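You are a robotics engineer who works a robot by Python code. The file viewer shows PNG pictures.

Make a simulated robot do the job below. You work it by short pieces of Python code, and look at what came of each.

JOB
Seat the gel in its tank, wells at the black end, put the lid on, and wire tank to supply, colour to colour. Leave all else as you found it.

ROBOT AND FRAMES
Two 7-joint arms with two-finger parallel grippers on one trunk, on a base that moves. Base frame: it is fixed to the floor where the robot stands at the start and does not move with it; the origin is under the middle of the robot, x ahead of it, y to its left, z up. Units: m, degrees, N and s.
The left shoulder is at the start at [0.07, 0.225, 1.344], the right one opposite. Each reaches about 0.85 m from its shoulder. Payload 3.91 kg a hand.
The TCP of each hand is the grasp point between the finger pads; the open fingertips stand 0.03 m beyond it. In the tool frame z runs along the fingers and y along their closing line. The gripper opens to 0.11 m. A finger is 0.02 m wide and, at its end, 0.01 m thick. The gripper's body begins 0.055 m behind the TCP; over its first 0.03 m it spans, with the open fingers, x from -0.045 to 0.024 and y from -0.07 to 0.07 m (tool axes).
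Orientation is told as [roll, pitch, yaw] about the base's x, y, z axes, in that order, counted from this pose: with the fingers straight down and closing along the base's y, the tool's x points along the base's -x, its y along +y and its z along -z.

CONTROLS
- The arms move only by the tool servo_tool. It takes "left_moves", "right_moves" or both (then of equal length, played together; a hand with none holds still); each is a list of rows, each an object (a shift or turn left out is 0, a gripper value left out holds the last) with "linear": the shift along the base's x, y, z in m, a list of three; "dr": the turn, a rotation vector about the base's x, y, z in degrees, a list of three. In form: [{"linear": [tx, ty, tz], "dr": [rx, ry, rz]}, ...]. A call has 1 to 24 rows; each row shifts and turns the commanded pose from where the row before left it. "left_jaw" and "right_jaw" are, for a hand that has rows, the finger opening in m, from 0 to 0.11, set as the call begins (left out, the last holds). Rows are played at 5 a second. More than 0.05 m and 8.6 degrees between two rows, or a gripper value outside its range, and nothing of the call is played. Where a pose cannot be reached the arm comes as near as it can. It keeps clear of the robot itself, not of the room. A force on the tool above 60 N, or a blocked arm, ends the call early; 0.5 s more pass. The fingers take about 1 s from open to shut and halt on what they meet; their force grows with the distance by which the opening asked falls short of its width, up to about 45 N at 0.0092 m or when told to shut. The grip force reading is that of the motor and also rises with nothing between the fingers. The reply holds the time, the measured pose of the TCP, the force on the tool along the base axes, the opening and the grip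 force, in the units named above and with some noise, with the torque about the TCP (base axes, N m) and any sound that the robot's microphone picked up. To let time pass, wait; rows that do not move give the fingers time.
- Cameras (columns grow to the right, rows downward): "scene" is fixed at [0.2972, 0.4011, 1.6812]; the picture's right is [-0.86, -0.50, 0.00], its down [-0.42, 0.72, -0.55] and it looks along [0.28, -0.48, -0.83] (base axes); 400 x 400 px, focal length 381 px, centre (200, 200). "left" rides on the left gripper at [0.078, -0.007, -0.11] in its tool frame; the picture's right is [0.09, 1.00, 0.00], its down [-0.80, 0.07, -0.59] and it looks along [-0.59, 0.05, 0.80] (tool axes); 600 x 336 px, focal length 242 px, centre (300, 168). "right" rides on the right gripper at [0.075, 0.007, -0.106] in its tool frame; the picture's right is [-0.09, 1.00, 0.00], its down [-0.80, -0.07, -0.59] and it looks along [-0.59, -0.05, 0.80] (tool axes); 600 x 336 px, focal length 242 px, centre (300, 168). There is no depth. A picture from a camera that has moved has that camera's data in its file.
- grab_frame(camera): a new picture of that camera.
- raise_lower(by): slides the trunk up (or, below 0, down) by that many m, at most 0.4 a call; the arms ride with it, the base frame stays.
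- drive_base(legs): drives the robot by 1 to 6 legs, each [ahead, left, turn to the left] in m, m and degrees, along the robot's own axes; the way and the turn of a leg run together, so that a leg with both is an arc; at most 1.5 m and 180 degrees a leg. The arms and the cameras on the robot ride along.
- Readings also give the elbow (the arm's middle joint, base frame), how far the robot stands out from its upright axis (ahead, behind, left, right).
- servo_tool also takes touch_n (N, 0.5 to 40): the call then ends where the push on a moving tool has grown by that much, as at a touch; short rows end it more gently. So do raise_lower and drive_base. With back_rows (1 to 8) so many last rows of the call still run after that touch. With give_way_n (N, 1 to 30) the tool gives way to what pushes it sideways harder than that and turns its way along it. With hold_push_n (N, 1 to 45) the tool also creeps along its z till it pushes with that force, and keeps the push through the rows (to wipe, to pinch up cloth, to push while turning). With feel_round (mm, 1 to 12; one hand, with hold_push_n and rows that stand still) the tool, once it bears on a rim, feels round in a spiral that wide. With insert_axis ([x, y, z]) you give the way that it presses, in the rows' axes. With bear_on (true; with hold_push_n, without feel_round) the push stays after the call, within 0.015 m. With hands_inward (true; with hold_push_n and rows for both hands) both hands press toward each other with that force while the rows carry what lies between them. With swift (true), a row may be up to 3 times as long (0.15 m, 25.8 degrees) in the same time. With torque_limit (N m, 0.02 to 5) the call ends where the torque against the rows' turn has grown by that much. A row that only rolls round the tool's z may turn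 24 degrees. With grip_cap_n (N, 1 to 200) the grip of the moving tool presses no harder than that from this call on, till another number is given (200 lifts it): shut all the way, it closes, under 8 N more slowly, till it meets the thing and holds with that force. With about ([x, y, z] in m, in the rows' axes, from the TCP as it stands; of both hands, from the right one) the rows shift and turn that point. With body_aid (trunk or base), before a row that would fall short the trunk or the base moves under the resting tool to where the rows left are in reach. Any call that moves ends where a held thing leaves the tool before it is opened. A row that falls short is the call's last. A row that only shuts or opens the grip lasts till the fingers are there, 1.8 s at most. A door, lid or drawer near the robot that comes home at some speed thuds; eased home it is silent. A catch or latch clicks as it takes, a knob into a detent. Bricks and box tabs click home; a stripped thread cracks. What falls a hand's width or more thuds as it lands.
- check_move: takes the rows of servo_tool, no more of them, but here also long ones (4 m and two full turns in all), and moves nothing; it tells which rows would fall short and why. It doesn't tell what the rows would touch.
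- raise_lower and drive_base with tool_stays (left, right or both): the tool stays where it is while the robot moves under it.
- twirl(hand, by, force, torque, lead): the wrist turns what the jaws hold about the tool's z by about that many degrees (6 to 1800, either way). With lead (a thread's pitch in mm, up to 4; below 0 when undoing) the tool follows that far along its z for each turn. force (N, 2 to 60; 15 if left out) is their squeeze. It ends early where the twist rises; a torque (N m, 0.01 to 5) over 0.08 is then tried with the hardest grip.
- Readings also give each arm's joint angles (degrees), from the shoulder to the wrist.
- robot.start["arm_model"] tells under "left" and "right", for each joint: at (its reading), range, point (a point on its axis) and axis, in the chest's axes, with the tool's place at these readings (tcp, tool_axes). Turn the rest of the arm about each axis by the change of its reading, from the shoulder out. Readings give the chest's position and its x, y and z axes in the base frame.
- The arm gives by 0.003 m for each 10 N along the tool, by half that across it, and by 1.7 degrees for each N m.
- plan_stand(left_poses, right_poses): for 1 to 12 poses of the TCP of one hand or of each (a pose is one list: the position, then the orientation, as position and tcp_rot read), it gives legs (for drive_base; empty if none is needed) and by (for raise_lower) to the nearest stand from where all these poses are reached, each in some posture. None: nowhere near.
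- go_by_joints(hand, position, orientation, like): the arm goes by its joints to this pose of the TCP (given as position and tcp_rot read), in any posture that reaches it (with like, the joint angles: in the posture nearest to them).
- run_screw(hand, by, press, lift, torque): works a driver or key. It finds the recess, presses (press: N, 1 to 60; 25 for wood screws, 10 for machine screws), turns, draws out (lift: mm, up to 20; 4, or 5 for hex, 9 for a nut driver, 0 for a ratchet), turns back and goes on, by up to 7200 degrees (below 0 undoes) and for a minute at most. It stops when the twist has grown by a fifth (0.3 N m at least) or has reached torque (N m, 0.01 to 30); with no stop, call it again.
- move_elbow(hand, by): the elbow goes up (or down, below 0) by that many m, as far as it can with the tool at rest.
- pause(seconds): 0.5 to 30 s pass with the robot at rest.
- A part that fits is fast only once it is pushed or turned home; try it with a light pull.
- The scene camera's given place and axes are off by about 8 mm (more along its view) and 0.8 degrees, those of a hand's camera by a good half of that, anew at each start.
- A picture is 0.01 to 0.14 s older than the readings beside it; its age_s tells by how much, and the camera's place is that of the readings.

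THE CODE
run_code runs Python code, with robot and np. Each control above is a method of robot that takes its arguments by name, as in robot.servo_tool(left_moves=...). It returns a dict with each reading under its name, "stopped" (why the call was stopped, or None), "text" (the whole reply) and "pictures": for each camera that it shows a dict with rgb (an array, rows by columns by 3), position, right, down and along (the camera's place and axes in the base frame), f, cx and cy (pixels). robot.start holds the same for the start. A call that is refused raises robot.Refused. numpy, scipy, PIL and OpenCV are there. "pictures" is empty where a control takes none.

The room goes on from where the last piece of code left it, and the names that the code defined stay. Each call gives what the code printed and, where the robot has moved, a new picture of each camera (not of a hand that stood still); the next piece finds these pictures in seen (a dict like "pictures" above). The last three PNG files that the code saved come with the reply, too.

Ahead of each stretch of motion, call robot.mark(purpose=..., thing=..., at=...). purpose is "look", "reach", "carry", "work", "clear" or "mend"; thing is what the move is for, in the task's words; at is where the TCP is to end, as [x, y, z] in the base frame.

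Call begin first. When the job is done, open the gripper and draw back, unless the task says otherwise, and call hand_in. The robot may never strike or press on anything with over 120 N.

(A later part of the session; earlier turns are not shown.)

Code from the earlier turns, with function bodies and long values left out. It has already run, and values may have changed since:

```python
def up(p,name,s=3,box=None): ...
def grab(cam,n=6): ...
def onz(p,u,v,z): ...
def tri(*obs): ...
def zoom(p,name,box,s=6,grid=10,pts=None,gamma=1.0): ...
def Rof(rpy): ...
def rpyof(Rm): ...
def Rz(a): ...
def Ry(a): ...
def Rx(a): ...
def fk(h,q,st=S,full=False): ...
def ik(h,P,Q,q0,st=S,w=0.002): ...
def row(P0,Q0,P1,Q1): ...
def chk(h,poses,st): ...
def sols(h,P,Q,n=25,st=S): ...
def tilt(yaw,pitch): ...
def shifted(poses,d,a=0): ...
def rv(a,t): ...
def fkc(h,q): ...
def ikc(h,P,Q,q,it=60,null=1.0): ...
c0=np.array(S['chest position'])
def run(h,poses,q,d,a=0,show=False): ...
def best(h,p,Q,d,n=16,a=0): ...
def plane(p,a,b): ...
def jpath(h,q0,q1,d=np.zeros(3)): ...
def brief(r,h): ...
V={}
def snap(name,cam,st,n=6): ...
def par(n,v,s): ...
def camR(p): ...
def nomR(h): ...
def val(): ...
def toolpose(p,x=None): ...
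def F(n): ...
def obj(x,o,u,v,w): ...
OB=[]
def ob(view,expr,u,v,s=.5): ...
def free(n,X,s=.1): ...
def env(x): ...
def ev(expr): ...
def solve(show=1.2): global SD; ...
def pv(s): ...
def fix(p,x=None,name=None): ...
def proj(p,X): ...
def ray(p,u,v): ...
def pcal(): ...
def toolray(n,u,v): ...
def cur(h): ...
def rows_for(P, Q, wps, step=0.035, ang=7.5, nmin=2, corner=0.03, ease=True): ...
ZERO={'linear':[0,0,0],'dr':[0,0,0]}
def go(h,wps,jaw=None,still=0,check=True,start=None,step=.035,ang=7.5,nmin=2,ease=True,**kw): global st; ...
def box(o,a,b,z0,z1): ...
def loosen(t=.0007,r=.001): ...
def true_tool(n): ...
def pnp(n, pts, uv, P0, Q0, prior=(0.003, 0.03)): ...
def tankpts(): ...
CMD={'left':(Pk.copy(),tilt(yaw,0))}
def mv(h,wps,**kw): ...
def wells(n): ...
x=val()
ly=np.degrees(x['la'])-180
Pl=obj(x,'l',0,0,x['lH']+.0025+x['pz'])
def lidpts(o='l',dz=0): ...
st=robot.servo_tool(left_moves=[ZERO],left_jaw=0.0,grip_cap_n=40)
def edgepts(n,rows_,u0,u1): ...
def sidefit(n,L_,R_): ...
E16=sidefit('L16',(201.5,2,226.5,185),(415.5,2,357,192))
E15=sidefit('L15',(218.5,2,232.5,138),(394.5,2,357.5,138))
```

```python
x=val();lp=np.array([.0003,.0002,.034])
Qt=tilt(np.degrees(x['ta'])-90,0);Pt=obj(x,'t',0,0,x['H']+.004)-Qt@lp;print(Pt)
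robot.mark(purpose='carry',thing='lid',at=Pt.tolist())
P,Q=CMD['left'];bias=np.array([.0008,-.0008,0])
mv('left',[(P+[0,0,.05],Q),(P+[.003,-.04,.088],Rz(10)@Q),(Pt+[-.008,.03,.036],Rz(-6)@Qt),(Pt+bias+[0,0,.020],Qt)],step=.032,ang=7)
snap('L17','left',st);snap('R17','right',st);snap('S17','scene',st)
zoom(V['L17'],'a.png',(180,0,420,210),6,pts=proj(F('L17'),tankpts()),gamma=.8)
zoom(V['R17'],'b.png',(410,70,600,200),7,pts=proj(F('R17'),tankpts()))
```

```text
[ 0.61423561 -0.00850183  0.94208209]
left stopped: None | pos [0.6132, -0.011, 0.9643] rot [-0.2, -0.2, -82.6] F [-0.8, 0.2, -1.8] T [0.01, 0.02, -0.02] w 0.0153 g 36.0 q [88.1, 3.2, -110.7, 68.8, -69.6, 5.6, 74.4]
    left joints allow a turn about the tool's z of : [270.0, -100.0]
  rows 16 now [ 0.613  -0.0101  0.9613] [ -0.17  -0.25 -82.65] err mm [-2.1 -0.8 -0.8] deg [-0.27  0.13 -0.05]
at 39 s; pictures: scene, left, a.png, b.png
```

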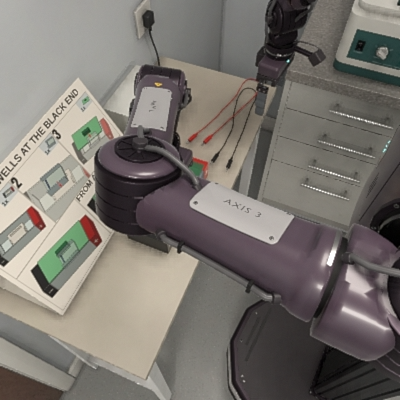

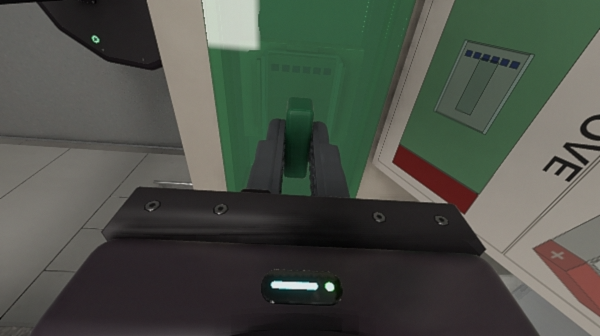

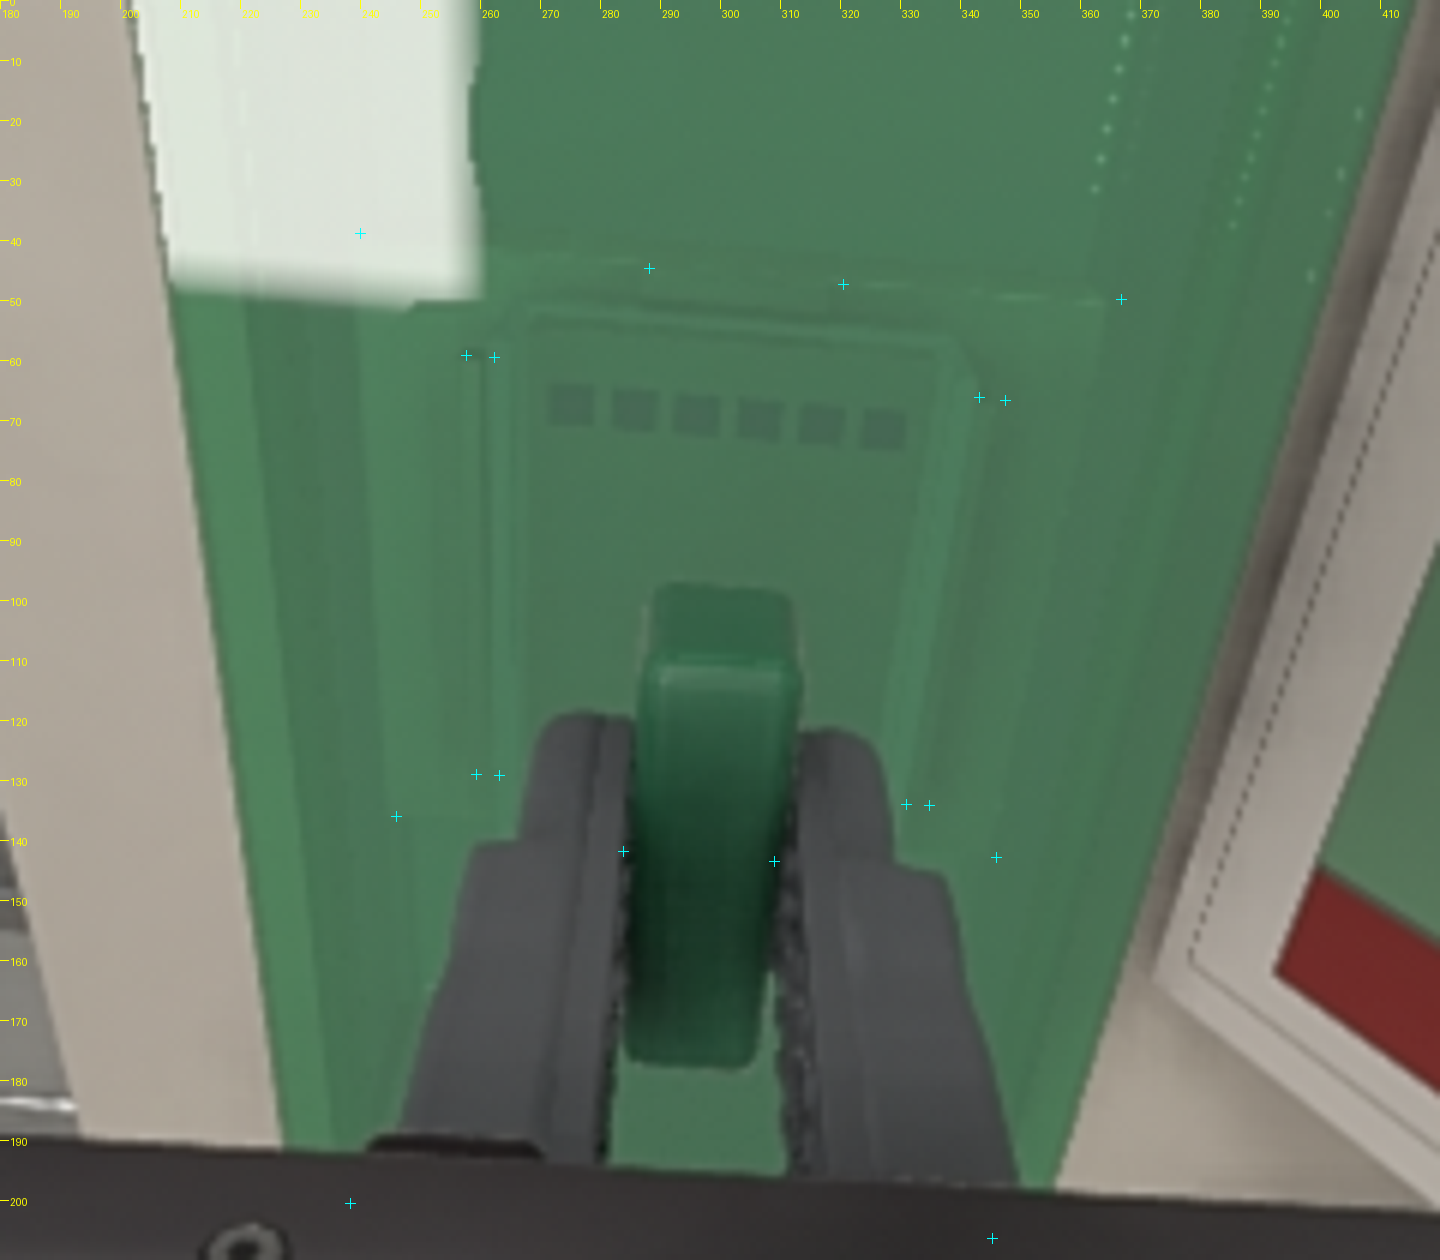

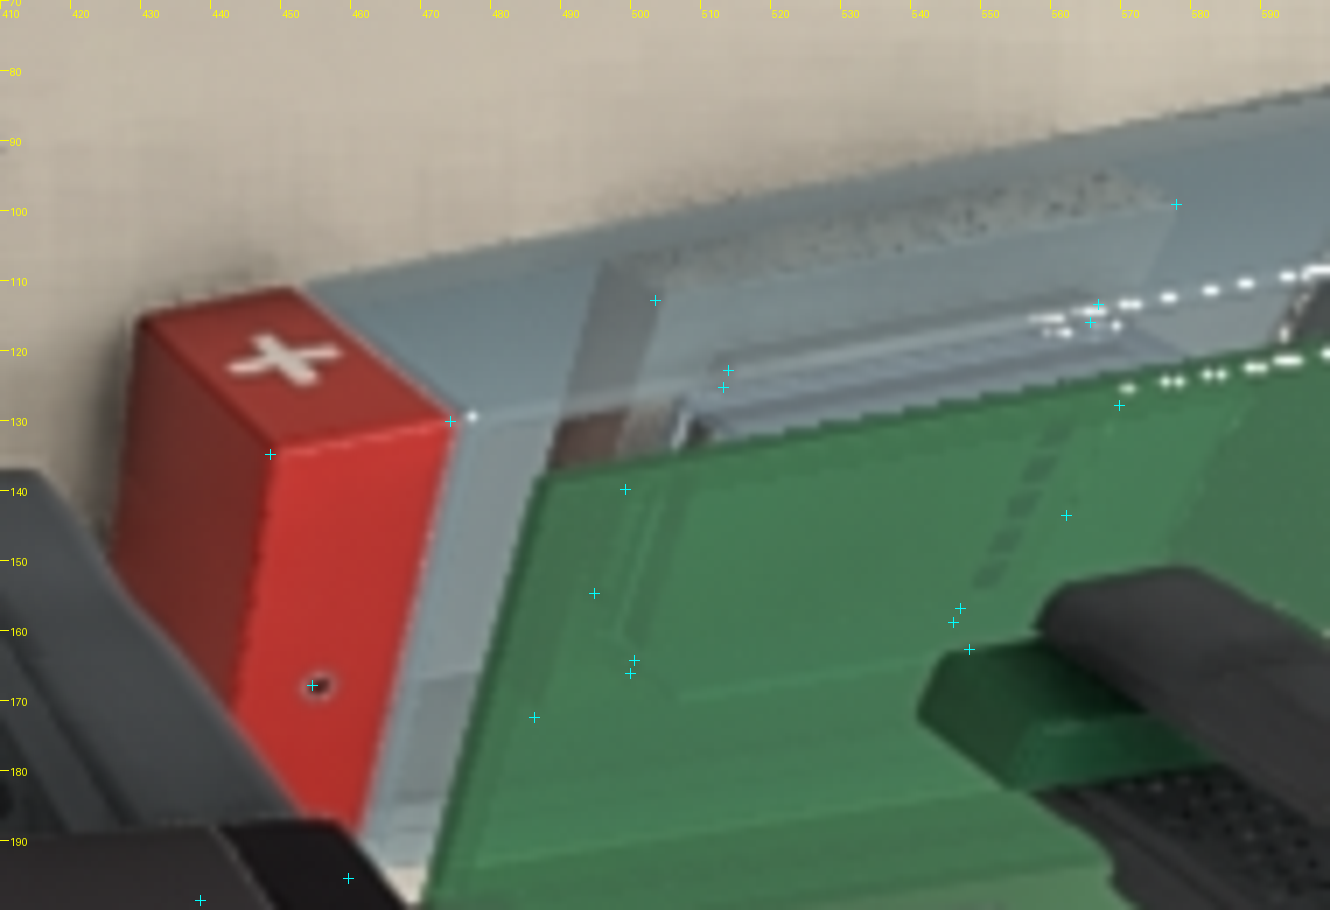

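```python
x=val()
for n,v in dict(sx=x['tx'],sy=x['ty'],sa=x['ta']+np.pi/2,sz=x['Hp']+.0035).items(): par(n,v,.02)
par('pi',0,.001)
for i,o in enumerate(OB):
    if o[1].startswith('K('):
        e=o[1].replace(',-.055,',',-.055-pi,').replace(',.055,',',.055+pi,').replace(',-.036,',',-.036-pi,').replace(',.036,',',.036+pi,');OB[i]=(o[0],e)+o[2:]
OB[:]=[o for o in OB if not(o[1].startswith('G(') and o[1].endswith(',0)')) and not o[1].endswith(',kz)')]
par('g0',.003,.005)
for i,o in enumerate(OB):
    if o[1].startswith('G('): OB[i]=(o[0],o[1][:-1]+'+g0)')+o[2:]
ks=(2.5,1.5,.5,-.5,-1.5,-2.5)
for vw,ws_ in {'L14':[(274.4,70.3),(284.4,71),(294.3,71.7),(304.2,72.4),(314,73.1),(323.8,73.9)],'L17':[(275.3,67.5),(285.8,68.4),(296.1,69.3),(306.5,70.1),(316.8,70.9),(327,71.6)]}.items():
    for k,(u,v) in zip(ks,ws_): ob(vw,f'O("s",wu,{k}*ws,sz+wH)',u,v,.3)
for vw,lst in {'L14':[('T(-Wp,Lp,Hp)',239.5,43.7),('T(Wp,Lp,Hp)',359,53.3),('T(Wp,-Lp,Hp)',341,141.8),('T(-Wr,Lp,Hr)',285.2,49),('T(Wr,Lp,Hr)',315.3,51.3),('T(-Wr,-Lp,Hr)',281.7,141.5),('T(Wr,-Lp,Hr)',305.8,142.9),('T(-rb,Lr,Hr)',256.2,62.6),('T(-ra,Lr,Hr)',260.3,62.9),('K("L14",pw,-.0314-pi,pz)',249.2,117.2),('K("L14",pw,.0314+pi,pz)',346.7,124.2),('K("L14",-pw,.0314+pi,pz)',342,148)],
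 'L17':[('T(Wp,Lp,Hp)',364.2,50.5,1)],
 'L15':[('K("L15",pw,-.02-pi,pz)',266.7,118.2),('K("L15",pw,.02+pi,pz)',329.5,123),('K("L15",-pw,.02+pi,pz)',325.3,146)],
 'L13':[('T(-Wp,Lp,Hp)',221,60),('T(Wp,Lp,Hp)',380.7,72.3),('T(-Wr,Lp,Hr)',282,67.8),('T(Wr,Lp,Hr)',322.8,71),('T(-Wr,-Lp,Hr)',278.5,179),('T(Wr,-Lp,Hr)',309,180.6)],
 'L11':[('T(-Wp,Lp,Hp)',233,53.5),('T(Wp,Lp,Hp)',369.8,63.2),('T(-Wr,Lp,Hr)',285.2,59),('T(Wr,Lp,Hr)',320,61.5)]}.items():
    for o in lst: ob(vw,*o)
loosen(.0009,.001);solve();pcal()
pv('z0 tx ty ta W Lo Li H Ls Hp sx sy sa sz pi pw pz g0 kz lH lW lL')
for n in('L0','L1','L2','L3','L6','L11','L13','L14','L17'): print(n,(true_tool(n)[0]-V[n]['P']).round(4),(true_tool(n)[0]-toolpose(V[n])[0]).round(4))
x=val();P,Q=true_tool('L17');print(Rz(-np.degrees(x['ta']))@(P+Q@lp-obj(x,'t',0,0,x['H'])),rpyof(Q),np.degrees(x['ta']))
```

```text
rms 0.29 n 218
   L0 T(0,-Ls,H) [ 1.  -0.3]
{'left_t0': '0.0014±0.0005', 'left_t1': '0.0019±0.0007', 'left_t2': '-0.0052±0.0010', 'left_r0': '-0.0063±0.0019', 'left_r1': '-0.0030±0.0017', 'left_r2': '0.0095±0.0015', 'left_f': '-0.0004±0.0010', 'left_k': '0.0001±0.0005'}
{'right_t0': '0.0047±0.0008', 'right_t1': '0.0013±0.0009', 'right_t2': '-0.0131±0.0011', 'right_r0': '0.0021±0.0037', 'right_r1': '-0.0091±0.0028', 'right_r2': '-0.0010±0.0020', 'right_f': '0.0001±0.0010', 'right_k': '-0.0000±0.0005'}
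{'scene_t0': '0.0021±0.0048', 'scene_t1': '0.0030±0.0047', 'scene_t2': '0.0056±0.0029', 'scene_r0': '-0.0152±0.0048', 'scene_r1': '0.0060±0.0051', 'scene_r2': '-0.0016±0.0033', 'scene_f': '0.0001±0.0010', 'scene_k': '-0.0000±0.0005'}
{'z0': '0.8492±0.0014', 'tx': '0.6142±0.0004', 'ty': '-0.0083±0.0005', 'ta': '0.1286±0.0019', 'W': '0.0532±0.0002', 'Lo': '0.1242±0.0003', 'Li': '0.0955±0.0003', 'H': '0.0561±0.0006', 'Ls': '0.1098±0.0003', 'Hp': '0.0224±0.0006', 'sx': '0.6147±0.0005', 'sy': '-0.0083±0.0007', 'sa': '1.7028±0.0051', 'sz': '0.0280±0.0050', 'pi': '0.0005±0.0002', 'pw': '0.0094±0.0001', 'pz': '0.0305±0.0007', 'g0': '0.0028±0.0048', 'kz': '0.0626±0.0049', 'lH': '0.0076±0.0010', 'lW': '0.0542±0.0003', 'lL': '0.0940±0.0005'}
L0 [ 0.0002  0.0005 -0.002 ] [-0.0008 -0.0006 -0.0002]
L1 [-0.0001  0.0013 -0.0014] [ 0.0003 -0.      0.0003]
L2 [ 0.0001  0.0013 -0.0018] [-0.0002 -0.0001 -0.0001]
L3 [ 0.0005  0.0006 -0.0013] [ 0.0001  0.0012 -0.0004]
L6 [ 0.0008  0.0004 -0.0026] [-0.0006 -0.0003  0.0007]
L11 [ 0.0007  0.0015 -0.0007] [ 0.0002  0.0004 -0.0004]
L13 [-0.0001 -0.0005 -0.0012] [-0.0005 -0.0006  0.0001]
L14 [-0.0005  0.0012 -0.0007] [-0.0002 -0.0001 -0.0004]
L17 [ 0.0011  0.0008 -0.0025] [0.0011 0.0003 0.0005]
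[-7.55685501e-05 -1.81611685e-03  2.24220689e-02] [ -0.15429868  -0.25214501 -82.64108694] 7.368681736337532
at 39 s; pictures: none, as the robot has not moved
```

```python
P,Q=CMD['left']
mv('left',[(P+[-.0001,.0016,-.007],Q),(P+[-.0001,.0016,-.026],Q)],nmin=8,ease=False,touch_n=6)
snap('L18','left',st);snap('R18','right',st)
zoom(V['L18'],'a.png',(180,0,420,210),6,pts=proj(F('L18'),tankpts()),gamma=.8)
zoom(V['R18'],'b.png',(410,70,600,200),7)
```

```text
left stopped: stopped in row 8 (left hand): the force on the tool changed by as much as was asked; the commanded pose now lies on the row's line, as far along as the tool got | pos [0.6142, -0.0108, 0.9437] rot [-0.1, 0.0, -82.6] F [-0.8, -0.8, -0.4] T [-0.08, -0.03, -0.02] w 0.0153 g 35.7 q [86.1, 2.5, -111.6, 66.8, -68.2, 4.7, 73.4]
    left joints allow a turn about the tool's z of : [270.0, -110.0]
    stopped in row 8 (left hand) : the force on the tool changed by as much as was asked; the commanded pose now lies on the row's line, as far along as the tool got
  rows 8 now [ 0.6131 -0.0091  0.9433] [-1.400e-01 -1.000e-02 -8.265e+01] err mm [-1.8 -1.4  7.2] deg [-0.03  0.14 -0.06]
at 41 s; pictures: scene, left, a.png, b.png
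```

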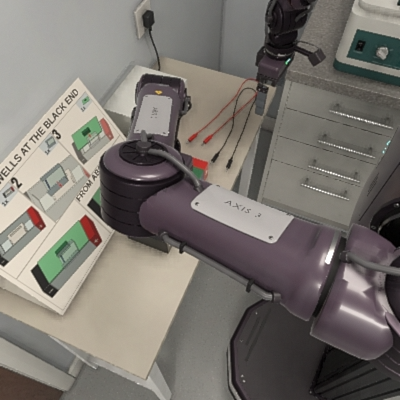

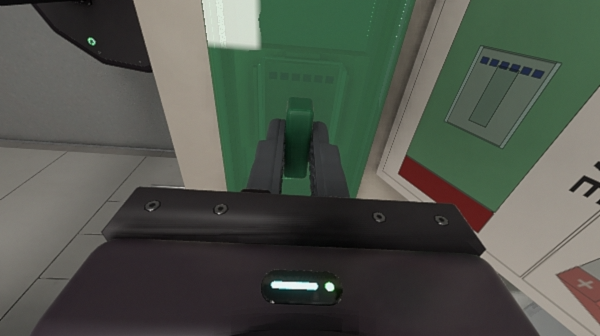

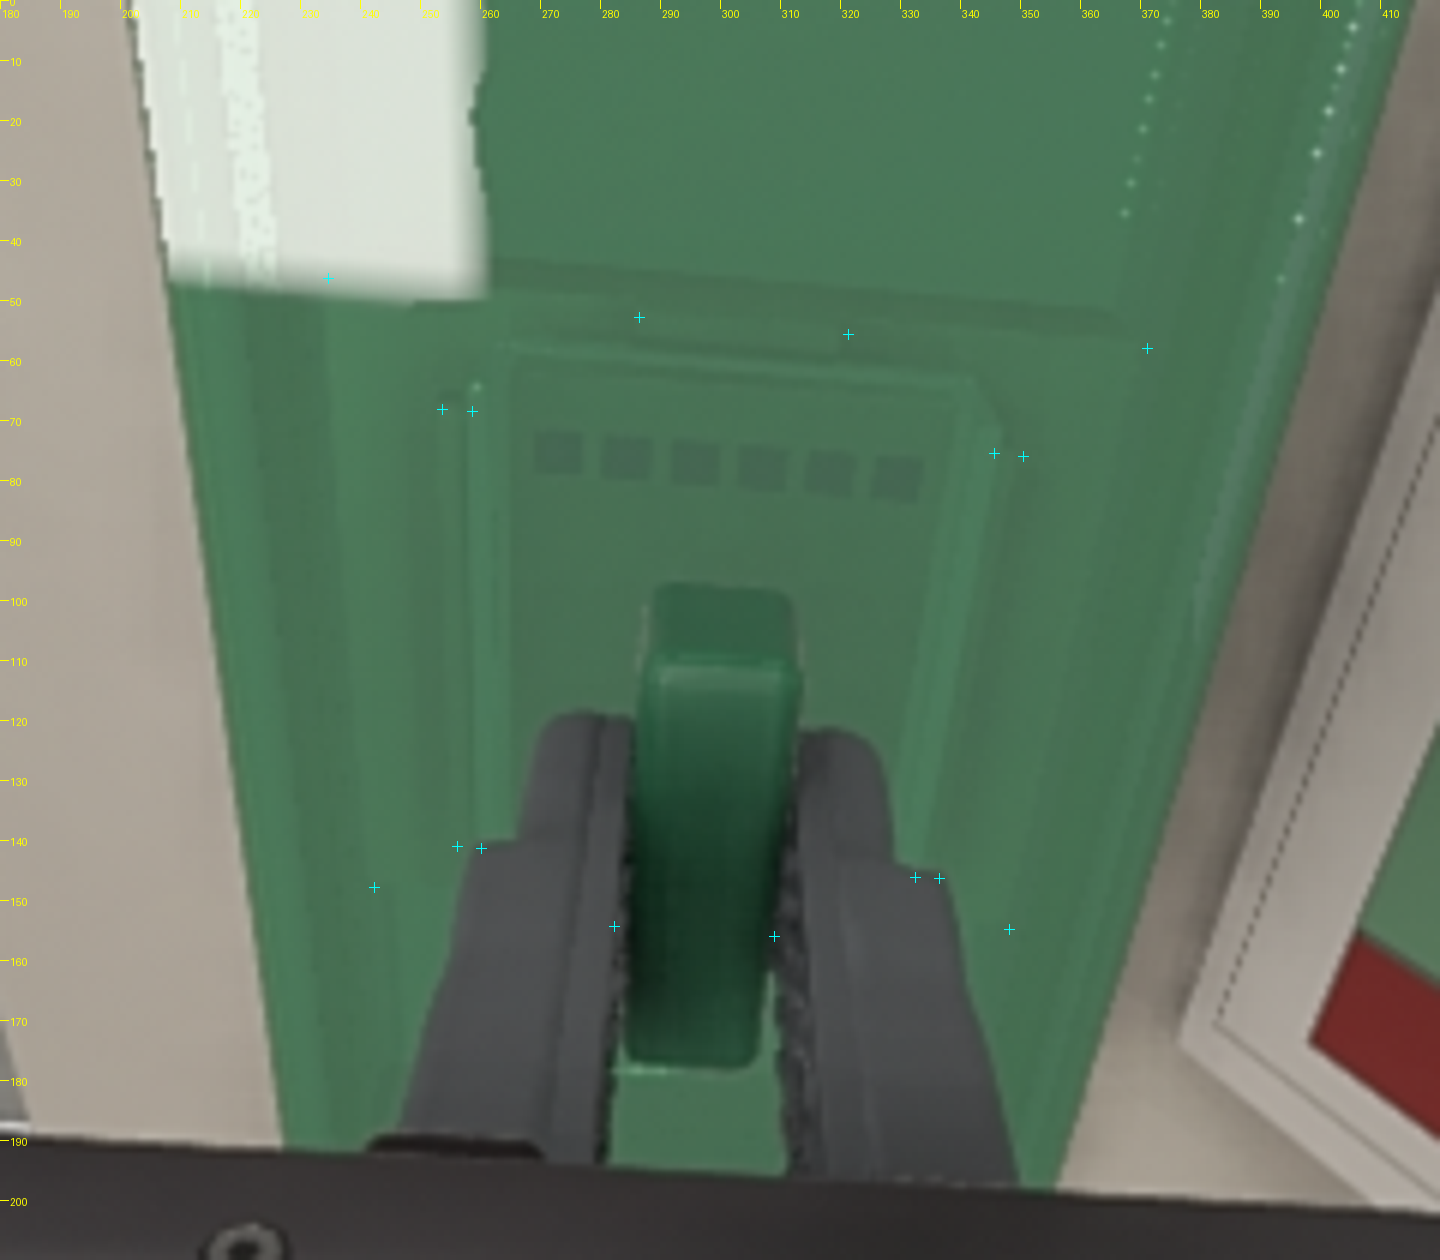

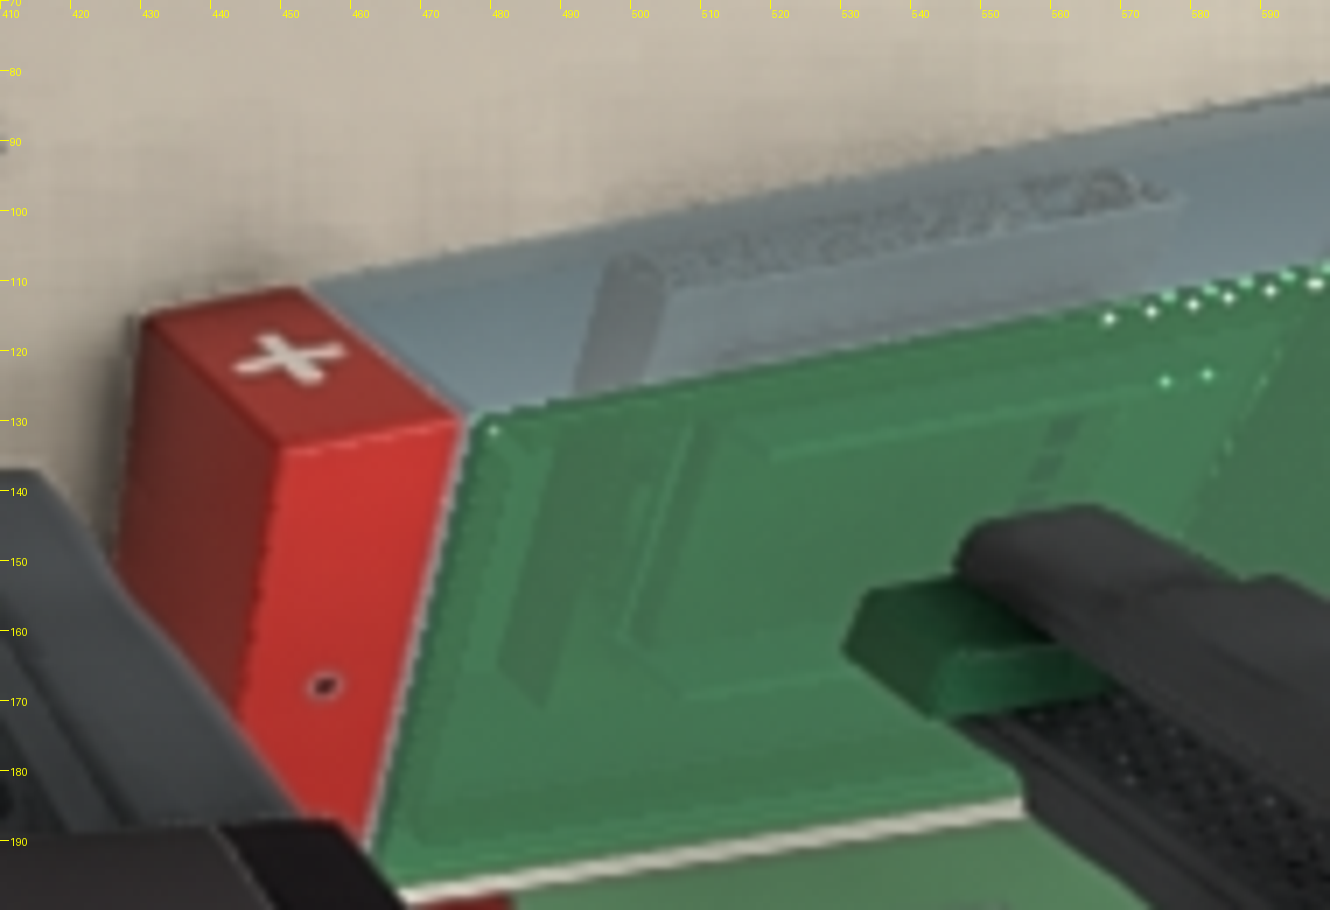

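```python
P,Q=CMD['left']
robot.mark(purpose='work',thing='lid',at=P.tolist())
st=robot.servo_tool(left_moves=[ZERO]*5,hold_push_n=18);brief(st,'left');print(cur('left')[0])
snap('R19','right',st);zoom(V['R19'],'b.png',(410,70,600,200),7)
```

```text
left stopped: None | pos [0.615, -0.0101, 0.945] rot [0.0, -0.2, -82.7] F [-2.2, 1.9, 17.0] T [-0.31, -0.19, -0.1] w 0.0153 g 36.0 q [85.9, 2.0, -111.7, 65.6, -68.1, 4.9, 72.7]
    left_mean force : [-0.75, 1.25, 14.37]
    right_mean force : [0.1, 0.06, 0.02]
    left joints allow a turn about the tool's z of : [270.0, -110.0]
[ 0.6146586  -0.01010665  0.94402966]
at 43 s; pictures: scene, b.png
```

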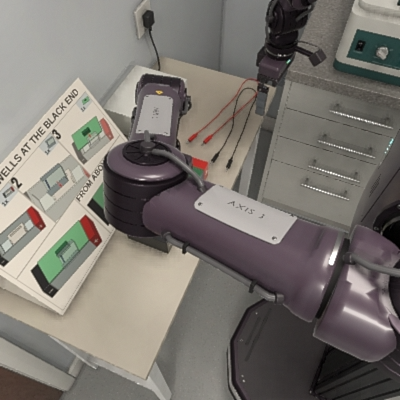

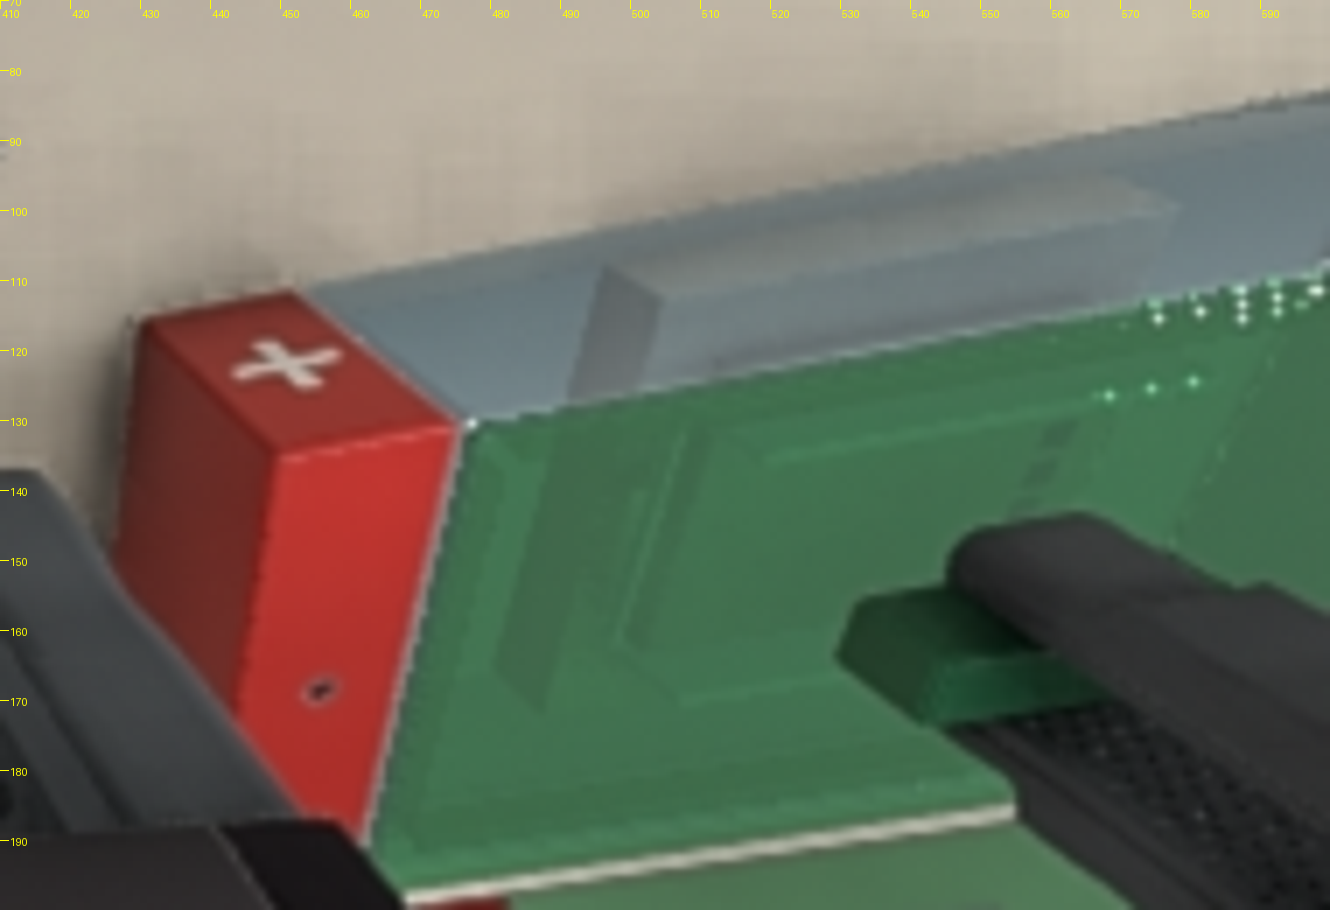

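```python
PARK=(np.array([.575,.27,1.03]),tilt(-84,-32))
robot.mark(purpose='clear',thing='lid',at=PARK[0].tolist())
st=robot.servo_tool(left_moves=[{'linear':[0,0,.002],'dr':[0,0,0]},ZERO,ZERO,ZERO],left_jaw=0.045);brief(st,'left')
assert st['left_width']>.025
CMD['left']=cur('left');P,Q=CMD['left']
mv('left',[(P+[0,0,.045],Q),(P+[-.01,.06,.08],tilt(-83,-6)),PARK],jaw=.11,step=.04)
snap('L20','left',st);snap('S20','scene',st);snap('R20','right',st)
zoom(V['L20'],'a.png',(180,40,420,210),6,pts=proj(F('L20'),tankpts()),gamma=.8)
zoom(V['S20'],'b.png',(100,50,290,270),6)
```

```text
left stopped: None | pos [0.6159, -0.0097, 0.9448] rot [0.1, 0.0, -82.7] F [2.2, -0.3, 12.7] T [0.03, 0.11, -0.04] w 0.0454 g 0.1 q [85.9, 2.1, -111.6, 65.7, -68.2, 4.8, 72.8]
    left_mean force : [-0.12, 0.7, 13.63]
    right_mean force : [-0.07, 0.06, 0.11]
    left joints allow a turn about the tool's z of : [270.0, -110.0]
left stopped: None | pos [0.5717, 0.2719, 1.0259] rot [0.2, -32.2, -83.9] F [-0.4, 0.1, 0.2] T [-0.02, 0.02, 0.01] w 0.1095 g 0.0 q [88.6, 70.7, -104.3, 99.2, -55.4, 23.3, 37.6]
    left joints allow a turn about the tool's z of : [220.0, -140.0]
  rows 10 now [0.5725 0.2711 1.025 ] [-7.000e-02 -3.226e+01 -8.405e+01] err mm [-2.5  1.1 -5. ] deg [-0.27  0.03 -0.08]
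at 46 s; pictures: scene, left, a.png, b.png
```

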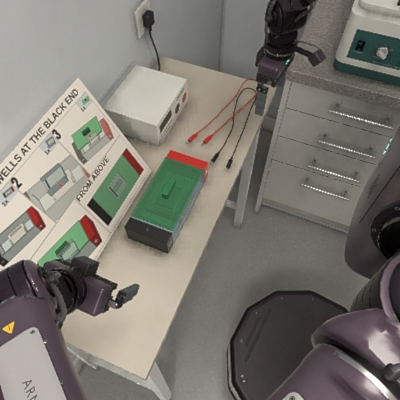

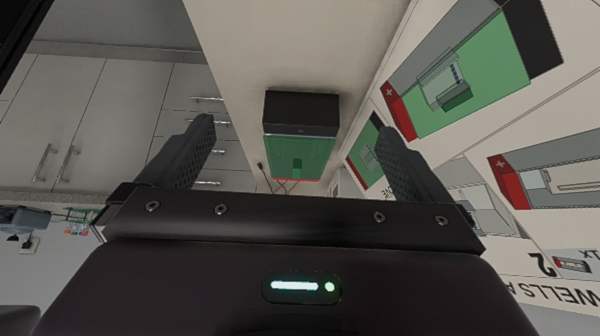

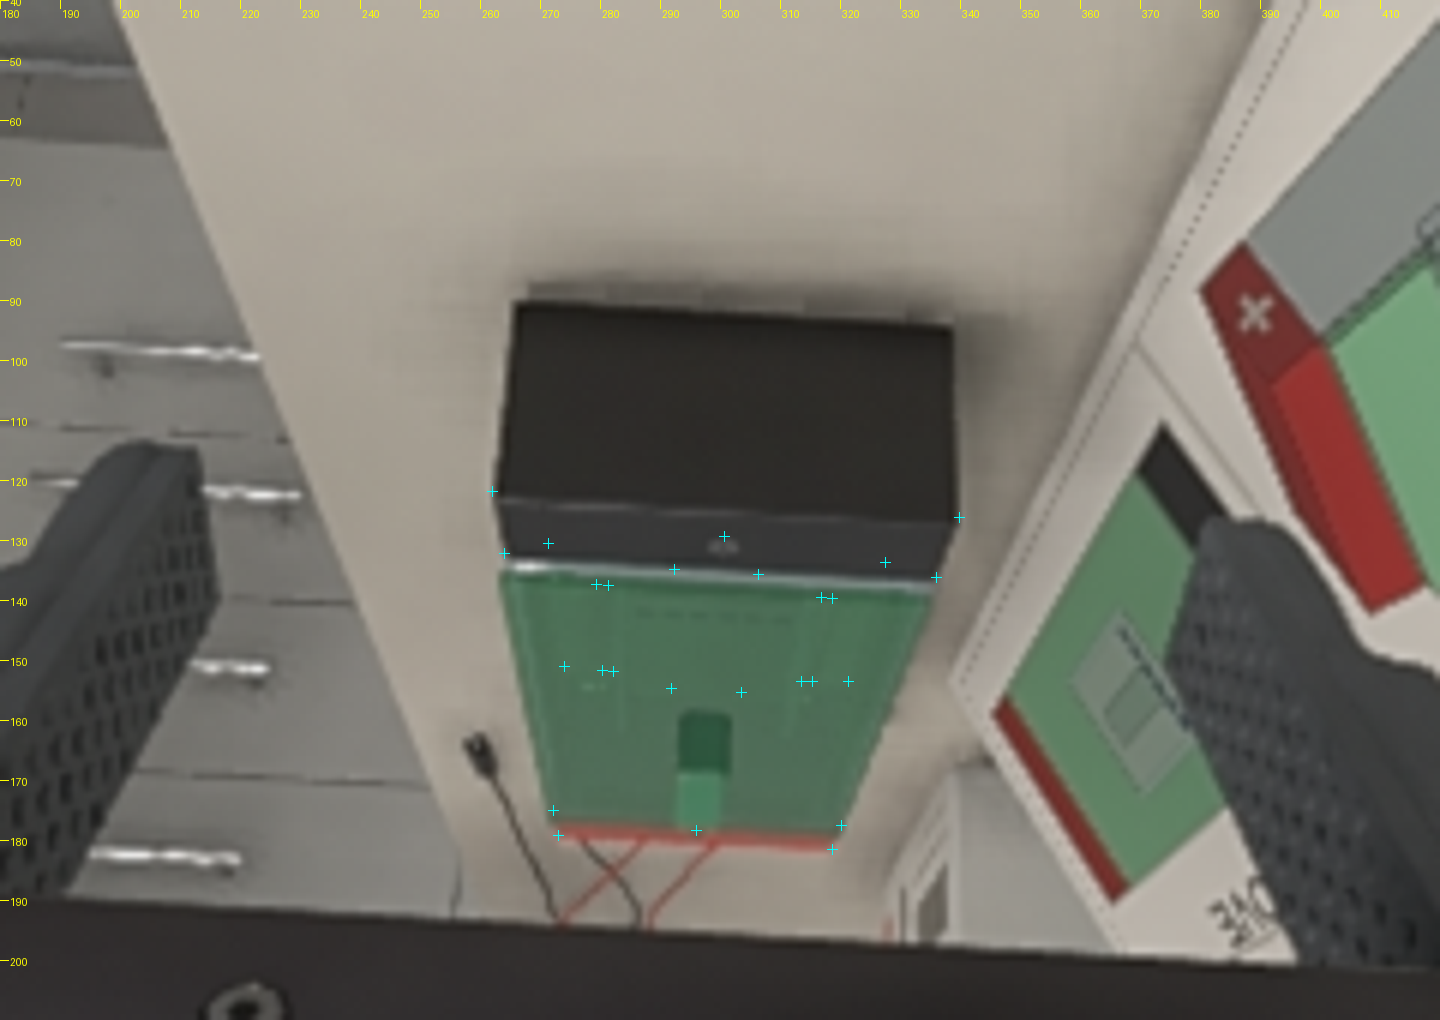

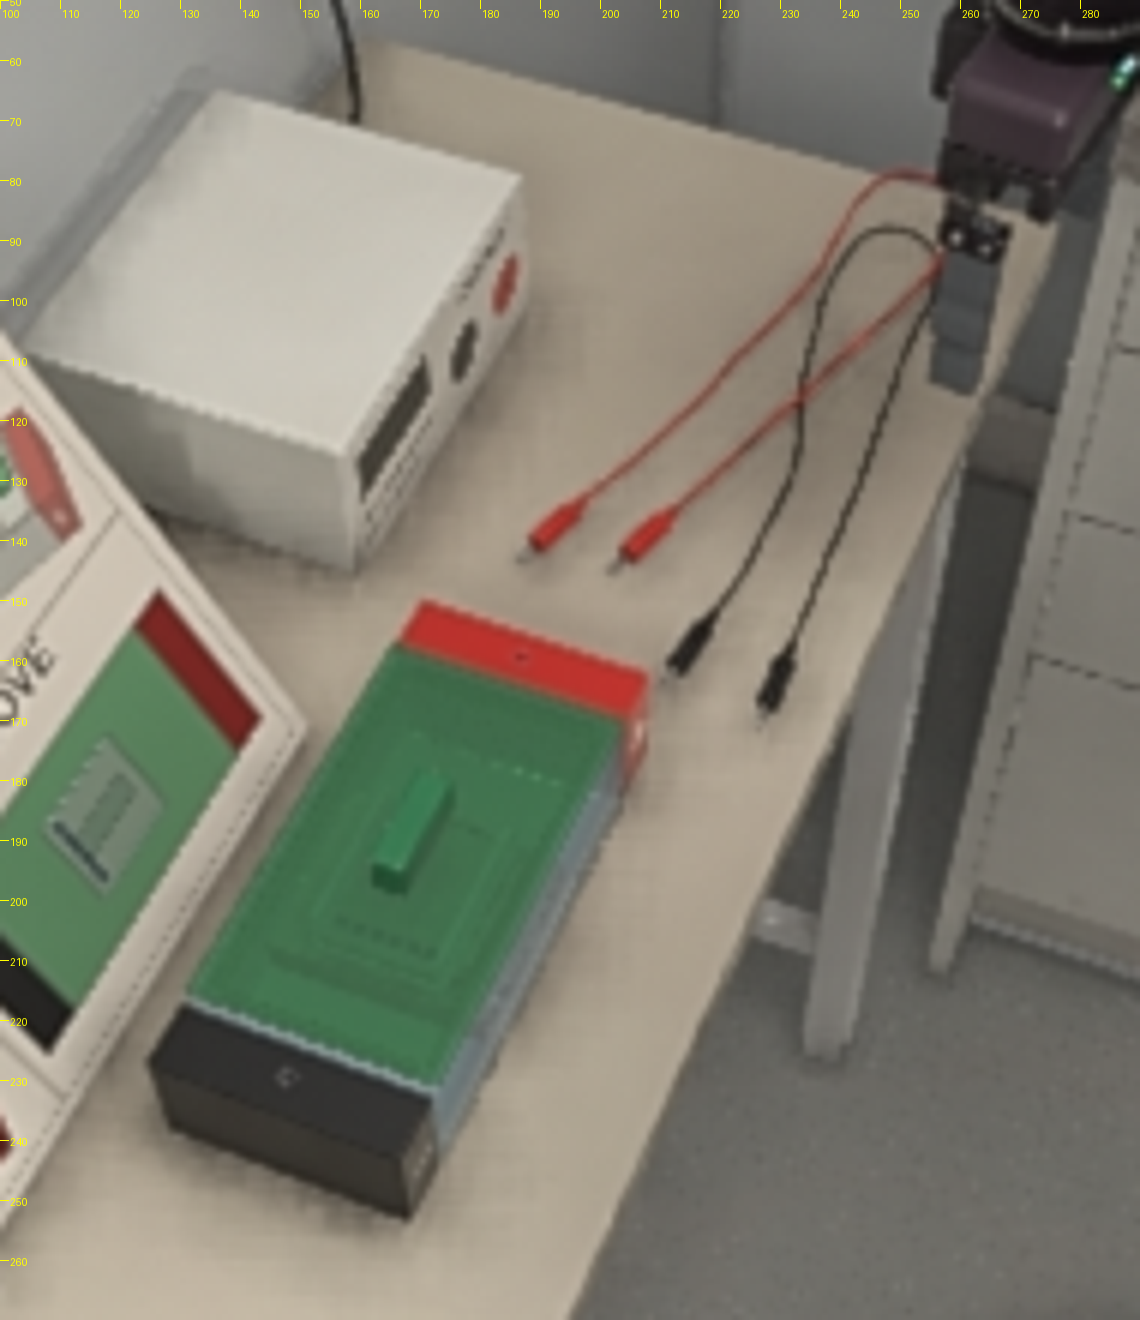

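```python
x=val()
for n in('rA','rB','bA','bB','tc'): pv(f'{n}0 {n}1 {n}2')
for n,v in dict(px=.76,py=-.24,pa=.13,pW=.09,pH=.09,pD=.18,ur=-.07,ub=-.03,uh=.045,d0=0.0,d1=.06,e0=.045,e1=.07).items(): par(n,v,.05)
for vw,lst in {'L0':[('O("p",0,ur,uh)',26,161.7,.4),('O("p",0,ub,uh)',60,160.3,.4),('O("p",0,d0,e1)',68.3,173.6),('O("p",0,d0,e0)',83.3,161.3),('O("p",0,d1,e0)',134.7,159),('O("p",0,d1,e1)',122.5,171.5),('O("p",0,pW,0)',156,143,2),('O("p",0,pW,pH)',125,179,2)],
 'S20':[('O("p",0,ur,uh)',184.2,97.4),('O("p",0,ub,uh)',177.3,108.5),('O("p",0,d0,e1)',170.7,109),('O("p",0,d0,e0)',171.8,115.5),('O("p",0,d1,e0)',160.3,133),('O("p",0,d1,e1)',159.4,126.7),('O("p",0,pW,0)',158.8,145.5,1),('O("p",0,pW,pH)',157.3,125.5,1),('O("p",0,-pW,pH)',187,79,1),('O("p",pD,-pW,pH)',135.5,64.7,1),('O("p",pD,pW,pH)',103.5,108,1)],
 'L20':[('T(-W,Lo,H)',262.3,122.8),('T(W,Lo,H)',339.7,127),('T(-W,Lo,0)',265.6,90),('T(W,Lo,0)',339,94.3),('T(0,Ls,H)',300.4,131),('O("p",0,pW,0)',338,168.5,1.5),('O("p",0,d1,e0)',337,183,1),('O("p",0,d0,e0)',332.8,190,1)]}.items():
    for o in lst: ob(vw,*o)
loosen(.0009,.001);solve();pv('px py pa pW pH pD ur ub uh d0 d1 e0 e1 z0')
x=val();print('supply red',ev('O("p",0,ur,uh)').round(4),'black',ev('O("p",0,ub,uh)').round(4),'corner',ev('O("p",0,pW,pH)').round(3))
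print('tank red',ev('T(0,-Ls,H)').round(4),'black',ev('T(0,Ls,H)').round(4))
zt=.853
for nm,pts in {'rA':[(376,178.7),(368,178.4),(350.5,177.4),(344,177)],'rB':[(368,158.4),(360,158.3),(341,157.7),(334,157.5)],'bB':[(410,90.3),(400,92.6),(377.5,98.2),(369.5,100)],'bA':[(405.8,124.2),(376,126.5),(368,127)]}.items():
    print(nm,[onz(F('R2'),u,v,zt)[:2].round(4).tolist() for u,v in pts])
for nm,pts in {'rA':[(110.3,105.4),(99.5,103.4),(75,98.6),(67,97)],'rB':[(85,73.6),(72.5,71.5),(46,66.3),(37,64.3)],'bA':[(94.5,27.3),(67,25),(58,24.2)]}.items():
    print(nm,[onz(F('L0'),u,v,zt)[:2].round(4).tolist() for u,v in pts])
```

```text
{'rA0': '0.6835±0.0012', 'rA1': '-0.2025±0.0011', 'rA2': '0.8514±0.0019'}
{'rB0': '0.6421±0.0011', 'rB1': '-0.2184±0.0011', 'rB2': '0.8511±0.0018'}
{'bA0': '0.5864±0.0019', 'bA1': '-0.1710±0.0016', 'bA2': '0.8540±0.0034'}
{'bB0': '0.5386±0.0015', 'bB1': '-0.1732±0.0015', 'bB2': '0.8535±0.0033'}
{'tc0': '0.4413±0.0011', 'tc1': '0.3575±0.0012', 'tc2': '0.8437±0.0019'}
rms 0.33 n 245
   L0 T(0,-Ls,H) [ 1.  -0.3]
{'px': '0.7548±0.0017', 'py': '-0.2498±0.0030', 'pa': '0.1253±0.0073', 'pW': '0.0948±0.0020', 'pH': '0.0874±0.0029', 'pD': '0.1633±0.0031', 'ur': '-0.0798±0.0032', 'ub': '-0.0297±0.0030', 'uh': '0.0355±0.0025', 'd0': '0.0082±0.0027', 'd1': '0.0814±0.0027', 'e0': '0.0405±0.0020', 'e1': '0.0687±0.0019', 'z0': '0.8505±0.0012'}
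supply red [ 0.7648 -0.3289  0.886 ] black [ 0.7585 -0.2793  0.886 ] corner [ 0.743 -0.156  0.938]
tank red [ 0.6283 -0.1168  0.9062] black [0.6002 0.1006 0.9062]
rA [[0.6827, -0.2023], [0.6809, -0.2154], [0.6763, -0.244], [0.6745, -0.2546]]
rB [[0.6409, -0.2183], [0.6396, -0.2306], [0.6359, -0.2597], [0.6346, -0.2705]]
bB [[0.5392, -0.1724], [0.541, -0.1847], [0.5459, -0.2129], [0.5474, -0.2231]]
bA [[0.5873, -0.1699], [0.5871, -0.211], [0.5869, -0.2222]]
rA [[0.6833, -0.2016], [0.6815, -0.2151], [0.677, -0.2452], [0.6756, -0.2548]]
rB [[0.6421, -0.2172], [0.6407, -0.2317], [0.6368, -0.2616], [0.6352, -0.2714]]
bA [[0.588, -0.1835], [0.5881, -0.2137], [0.5881, -0.2234]]
at 46 s; pictures: none, as the robot has not moved
```

```python
cc=np.array(st['chest position']);d=cc-c0;print(cc)
B=25
def tcp_for(centre,Q,depth=.027): return np.array(centre)-Q[:,2]*depth
qs=[73,45,-103,74,-50,11,40]
seq=[('rA pre',[.68,-.235,.92],tilt(81,-B)),('rA',[.679,-.23,.852],tilt(81,-B)),('sup red',[.735,-.333,.886],tilt(7,-B)),('rB',[.638,-.246,.852],tilt(83,-B))]+[(f'tank red {y}',[.628,-.117,.925],tilt(y,90-B)) for y in(187,200,215)]+[('bA',[.588,-.198,.852],tilt(90,-B)),('sup blk',[.73,-.283,.886],tilt(7,-B)),('bB',[.5435,-.199,.852],tilt(100,-B))]+[(f'tank blk {y}',[.6,.1,.925],tilt(y,90-B)) for y in(187,200,215,230)]
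for nm,c,Q in seq:
    q,e,m,pp=ikc('right',tcp_for(c,Q)-cc,Q,qs);print(nm,q.round(0),round(e,4),round(m),'elbow',(pp[3]+cc).round(2))
    if nm=='rA pre': qpre=q
jpath('right',st['right_joint angles'],qpre,d)
```

```text
[1.045e-01 7.000e-04 1.343e+00]
rA pre [  81.   43. -108.   66.  -51.   24.   37.] 0.0 33 elbow [ 0.4  -0.41  1.3 ]
rA [  72.   37. -105.   55.  -47.   24.   33.] 0.0 37 elbow [ 0.41 -0.39  1.26]
sup red [ 64.  49. -86.  68. -44. -12.  94.] 0.0 40 elbow [ 0.36 -0.44  1.25]
rB [  70.   46. -103.   66.  -48.   20.   31.] 0.0 36 elbow [ 0.38 -0.42  1.26]
tank red 187 [ 104.    3. -147.  114.    5.  -74.  -17.] 0.3002 0 elbow [ 0.46 -0.22  1.4 ]
tank red 200 [  33.   53.  -88.  105.   31.  -28. -125.] 0.0 39 elbow [ 0.28 -0.45  1.18]
tank red 215 [  36.   58.  -86.  103.   17.  -11. -123.] 0.0 41 elbow [ 0.27 -0.47  1.2 ]
bA [  68.   49. -101.   80.  -48.   13.   31.] 0.0 36 elbow [ 0.37 -0.43  1.26]
sup blk [ 63.  46. -85.  72. -45. -18.  99.] 0.0 39 elbow [ 0.37 -0.43  1.25]
bB [  68.   52. -102.   86.  -50.   12.   23.] 0.0 34 elbow [ 0.35 -0.45  1.27]
tank blk 187 [  72.   -1. -126.   88.  -15.  -79.  -42.] 0.0 21 elbow [ 0.45 -0.2   1.24]
tank blk 200 [  79.    1. -139.   94.   12.  -69.  -59.] 0.0 8 elbow [ 0.46 -0.21  1.27]
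tank blk 215 [  42.   26.  -98.   95.   28.  -35. -128.] 0.0 44 elbow [ 0.35 -0.33  1.14]
tank blk 230 [  44.   31.  -94.   94.   11.  -18. -126.] 0.0 46 elbow [ 0.35 -0.36  1.15]
0.0 tcp [ 0.501 -0.311  1.049] z [ 0.01  0.   -1.  ] cam [ 0.42 -0.31  1.16] elb [ 0.31 -0.45  1.49] poster 0.283
0.12 tcp [ 0.515 -0.401  1.064] z [ 0.1   0.04 -0.99] cam [ 0.43 -0.4   1.17] elb [ 0.25 -0.48  1.47] poster 0.285
0.25 tcp [ 0.509 -0.455  1.049] z [ 0.17  0.13 -0.98] cam [ 0.41 -0.46  1.14] elb [ 0.2  -0.51  1.43] poster 0.288
0.38 tcp [ 0.505 -0.466  1.009] z [ 0.22  0.26 -0.94] cam [ 0.41 -0.49  1.1 ] elb [ 0.18 -0.52  1.38] poster 0.271
0.5 tcp [ 0.517 -0.435  0.962] z [ 0.23  0.39 -0.89] cam [ 0.42 -0.48  1.04] elb [ 0.19 -0.52  1.32] poster 0.234
0.62 tcp [ 0.544 -0.378  0.926] z [ 0.2   0.51 -0.84] cam [ 0.45 -0.45  0.99] elb [ 0.23 -0.51  1.28] poster 0.187
0.75 tcp [ 0.581 -0.314  0.91 ] z [ 0.14  0.56 -0.82] cam [ 0.51 -0.41  0.96] elb [ 0.28 -0.49  1.26] poster 0.142
0.88 tcp [ 0.624 -0.266  0.915] z [ 0.08  0.54 -0.84] cam [ 0.58 -0.38  0.97] elb [ 0.35 -0.45  1.27] poster 0.103
1.0 tcp [ 0.678 -0.246  0.944] z [ 0.07  0.42 -0.91] cam [ 0.66 -0.36  1.01] elb [ 0.4  -0.41  1.3 ] poster 0.069
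at 46 s; pictures: none, as the robot has not moved
```

```python
Ppre=np.array([.665,-.28,1.02]);Qpre=tilt(81,-B)
qpre,e,m,_=ikc('right',Ppre-cc,Qpre,qs);print(qpre.round(0),e,m);jpath('right',st['right_joint angles'],qpre,d)
robot.mark(purpose='reach',thing='red lead, supply plug',at=Ppre.tolist())
try:
    st=robot.go_by_joints(hand='right',position=Ppre.tolist(),orientation=rpyof(Qpre).tolist(),like=qpre.round(1).tolist());brief(st,'right')
    CMD['right']=(Ppre,Qpre)
    snap('R21','right',st);snap('S21','scene',st)
    zoom(V['R21'],'a.png',(0,0,600,220),2.6,grid=20,pts=proj(F('R21'),tankpts()+[ev(f'X("{n}")') for n in('rA','rB','bA','bB')]))
except robot.Refused as e: print('refused',e)
```

```text
[  93.   51. -112.   75.  -57.   27.   38.] 4.627603656015853e-16 27.18317240498819
0.0 tcp [ 0.501 -0.311  1.049] z [ 0.01  0.   -1.  ] cam [ 0.42 -0.31  1.16] elb [ 0.31 -0.45  1.49] poster 0.283
0.12 tcp [ 0.512 -0.399  1.071] z [ 0.09  0.03 -1.  ] cam [ 0.42 -0.4   1.17] elb [ 0.25 -0.48  1.48] poster 0.291
0.25 tcp [ 0.505 -0.45   1.065] z [ 0.16  0.12 -0.98] cam [ 0.41 -0.46  1.16] elb [ 0.2  -0.5   1.44] poster 0.298
0.38 tcp [ 0.503 -0.458  1.036] z [ 0.21  0.25 -0.94] cam [ 0.4  -0.48  1.12] elb [ 0.18 -0.52  1.39] poster 0.286
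0.5 tcp [ 0.516 -0.429  1.002] z [ 0.22  0.4  -0.89] cam [ 0.42 -0.48  1.08] elb [ 0.19 -0.52  1.34] poster 0.254
0.62 tcp [ 0.545 -0.378  0.978] z [ 0.2   0.51 -0.84] cam [ 0.45 -0.46  1.04] elb [ 0.22 -0.52  1.3 ] poster 0.212
0.75 tcp [ 0.581 -0.324  0.972] z [ 0.14  0.57 -0.81] cam [ 0.51 -0.43  1.02] elb [ 0.27 -0.5   1.29] poster 0.174
0.88 tcp [ 0.62  -0.287  0.985] z [ 0.08  0.54 -0.84] cam [ 0.58 -0.4   1.04] elb [ 0.33 -0.48  1.31] poster 0.144
1.0 tcp [ 0.665 -0.28   1.02 ] z [ 0.07  0.42 -0.91] cam [ 0.65 -0.4   1.09] elb [ 0.37 -0.44  1.35] poster 0.122
right stopped: None | pos [0.6639, -0.2799, 1.0189] rot [0.2, -25.1, 80.9] F [0.7, -0.5, -0.2] T [-0.02, 0.03, 0.0] w 0.1102 g 0.1 q [94.0, 52.4, -111.7, 77.3, -56.7, 26.6, 39.1]
at 52 s; pictures: scene, right, a.png
```

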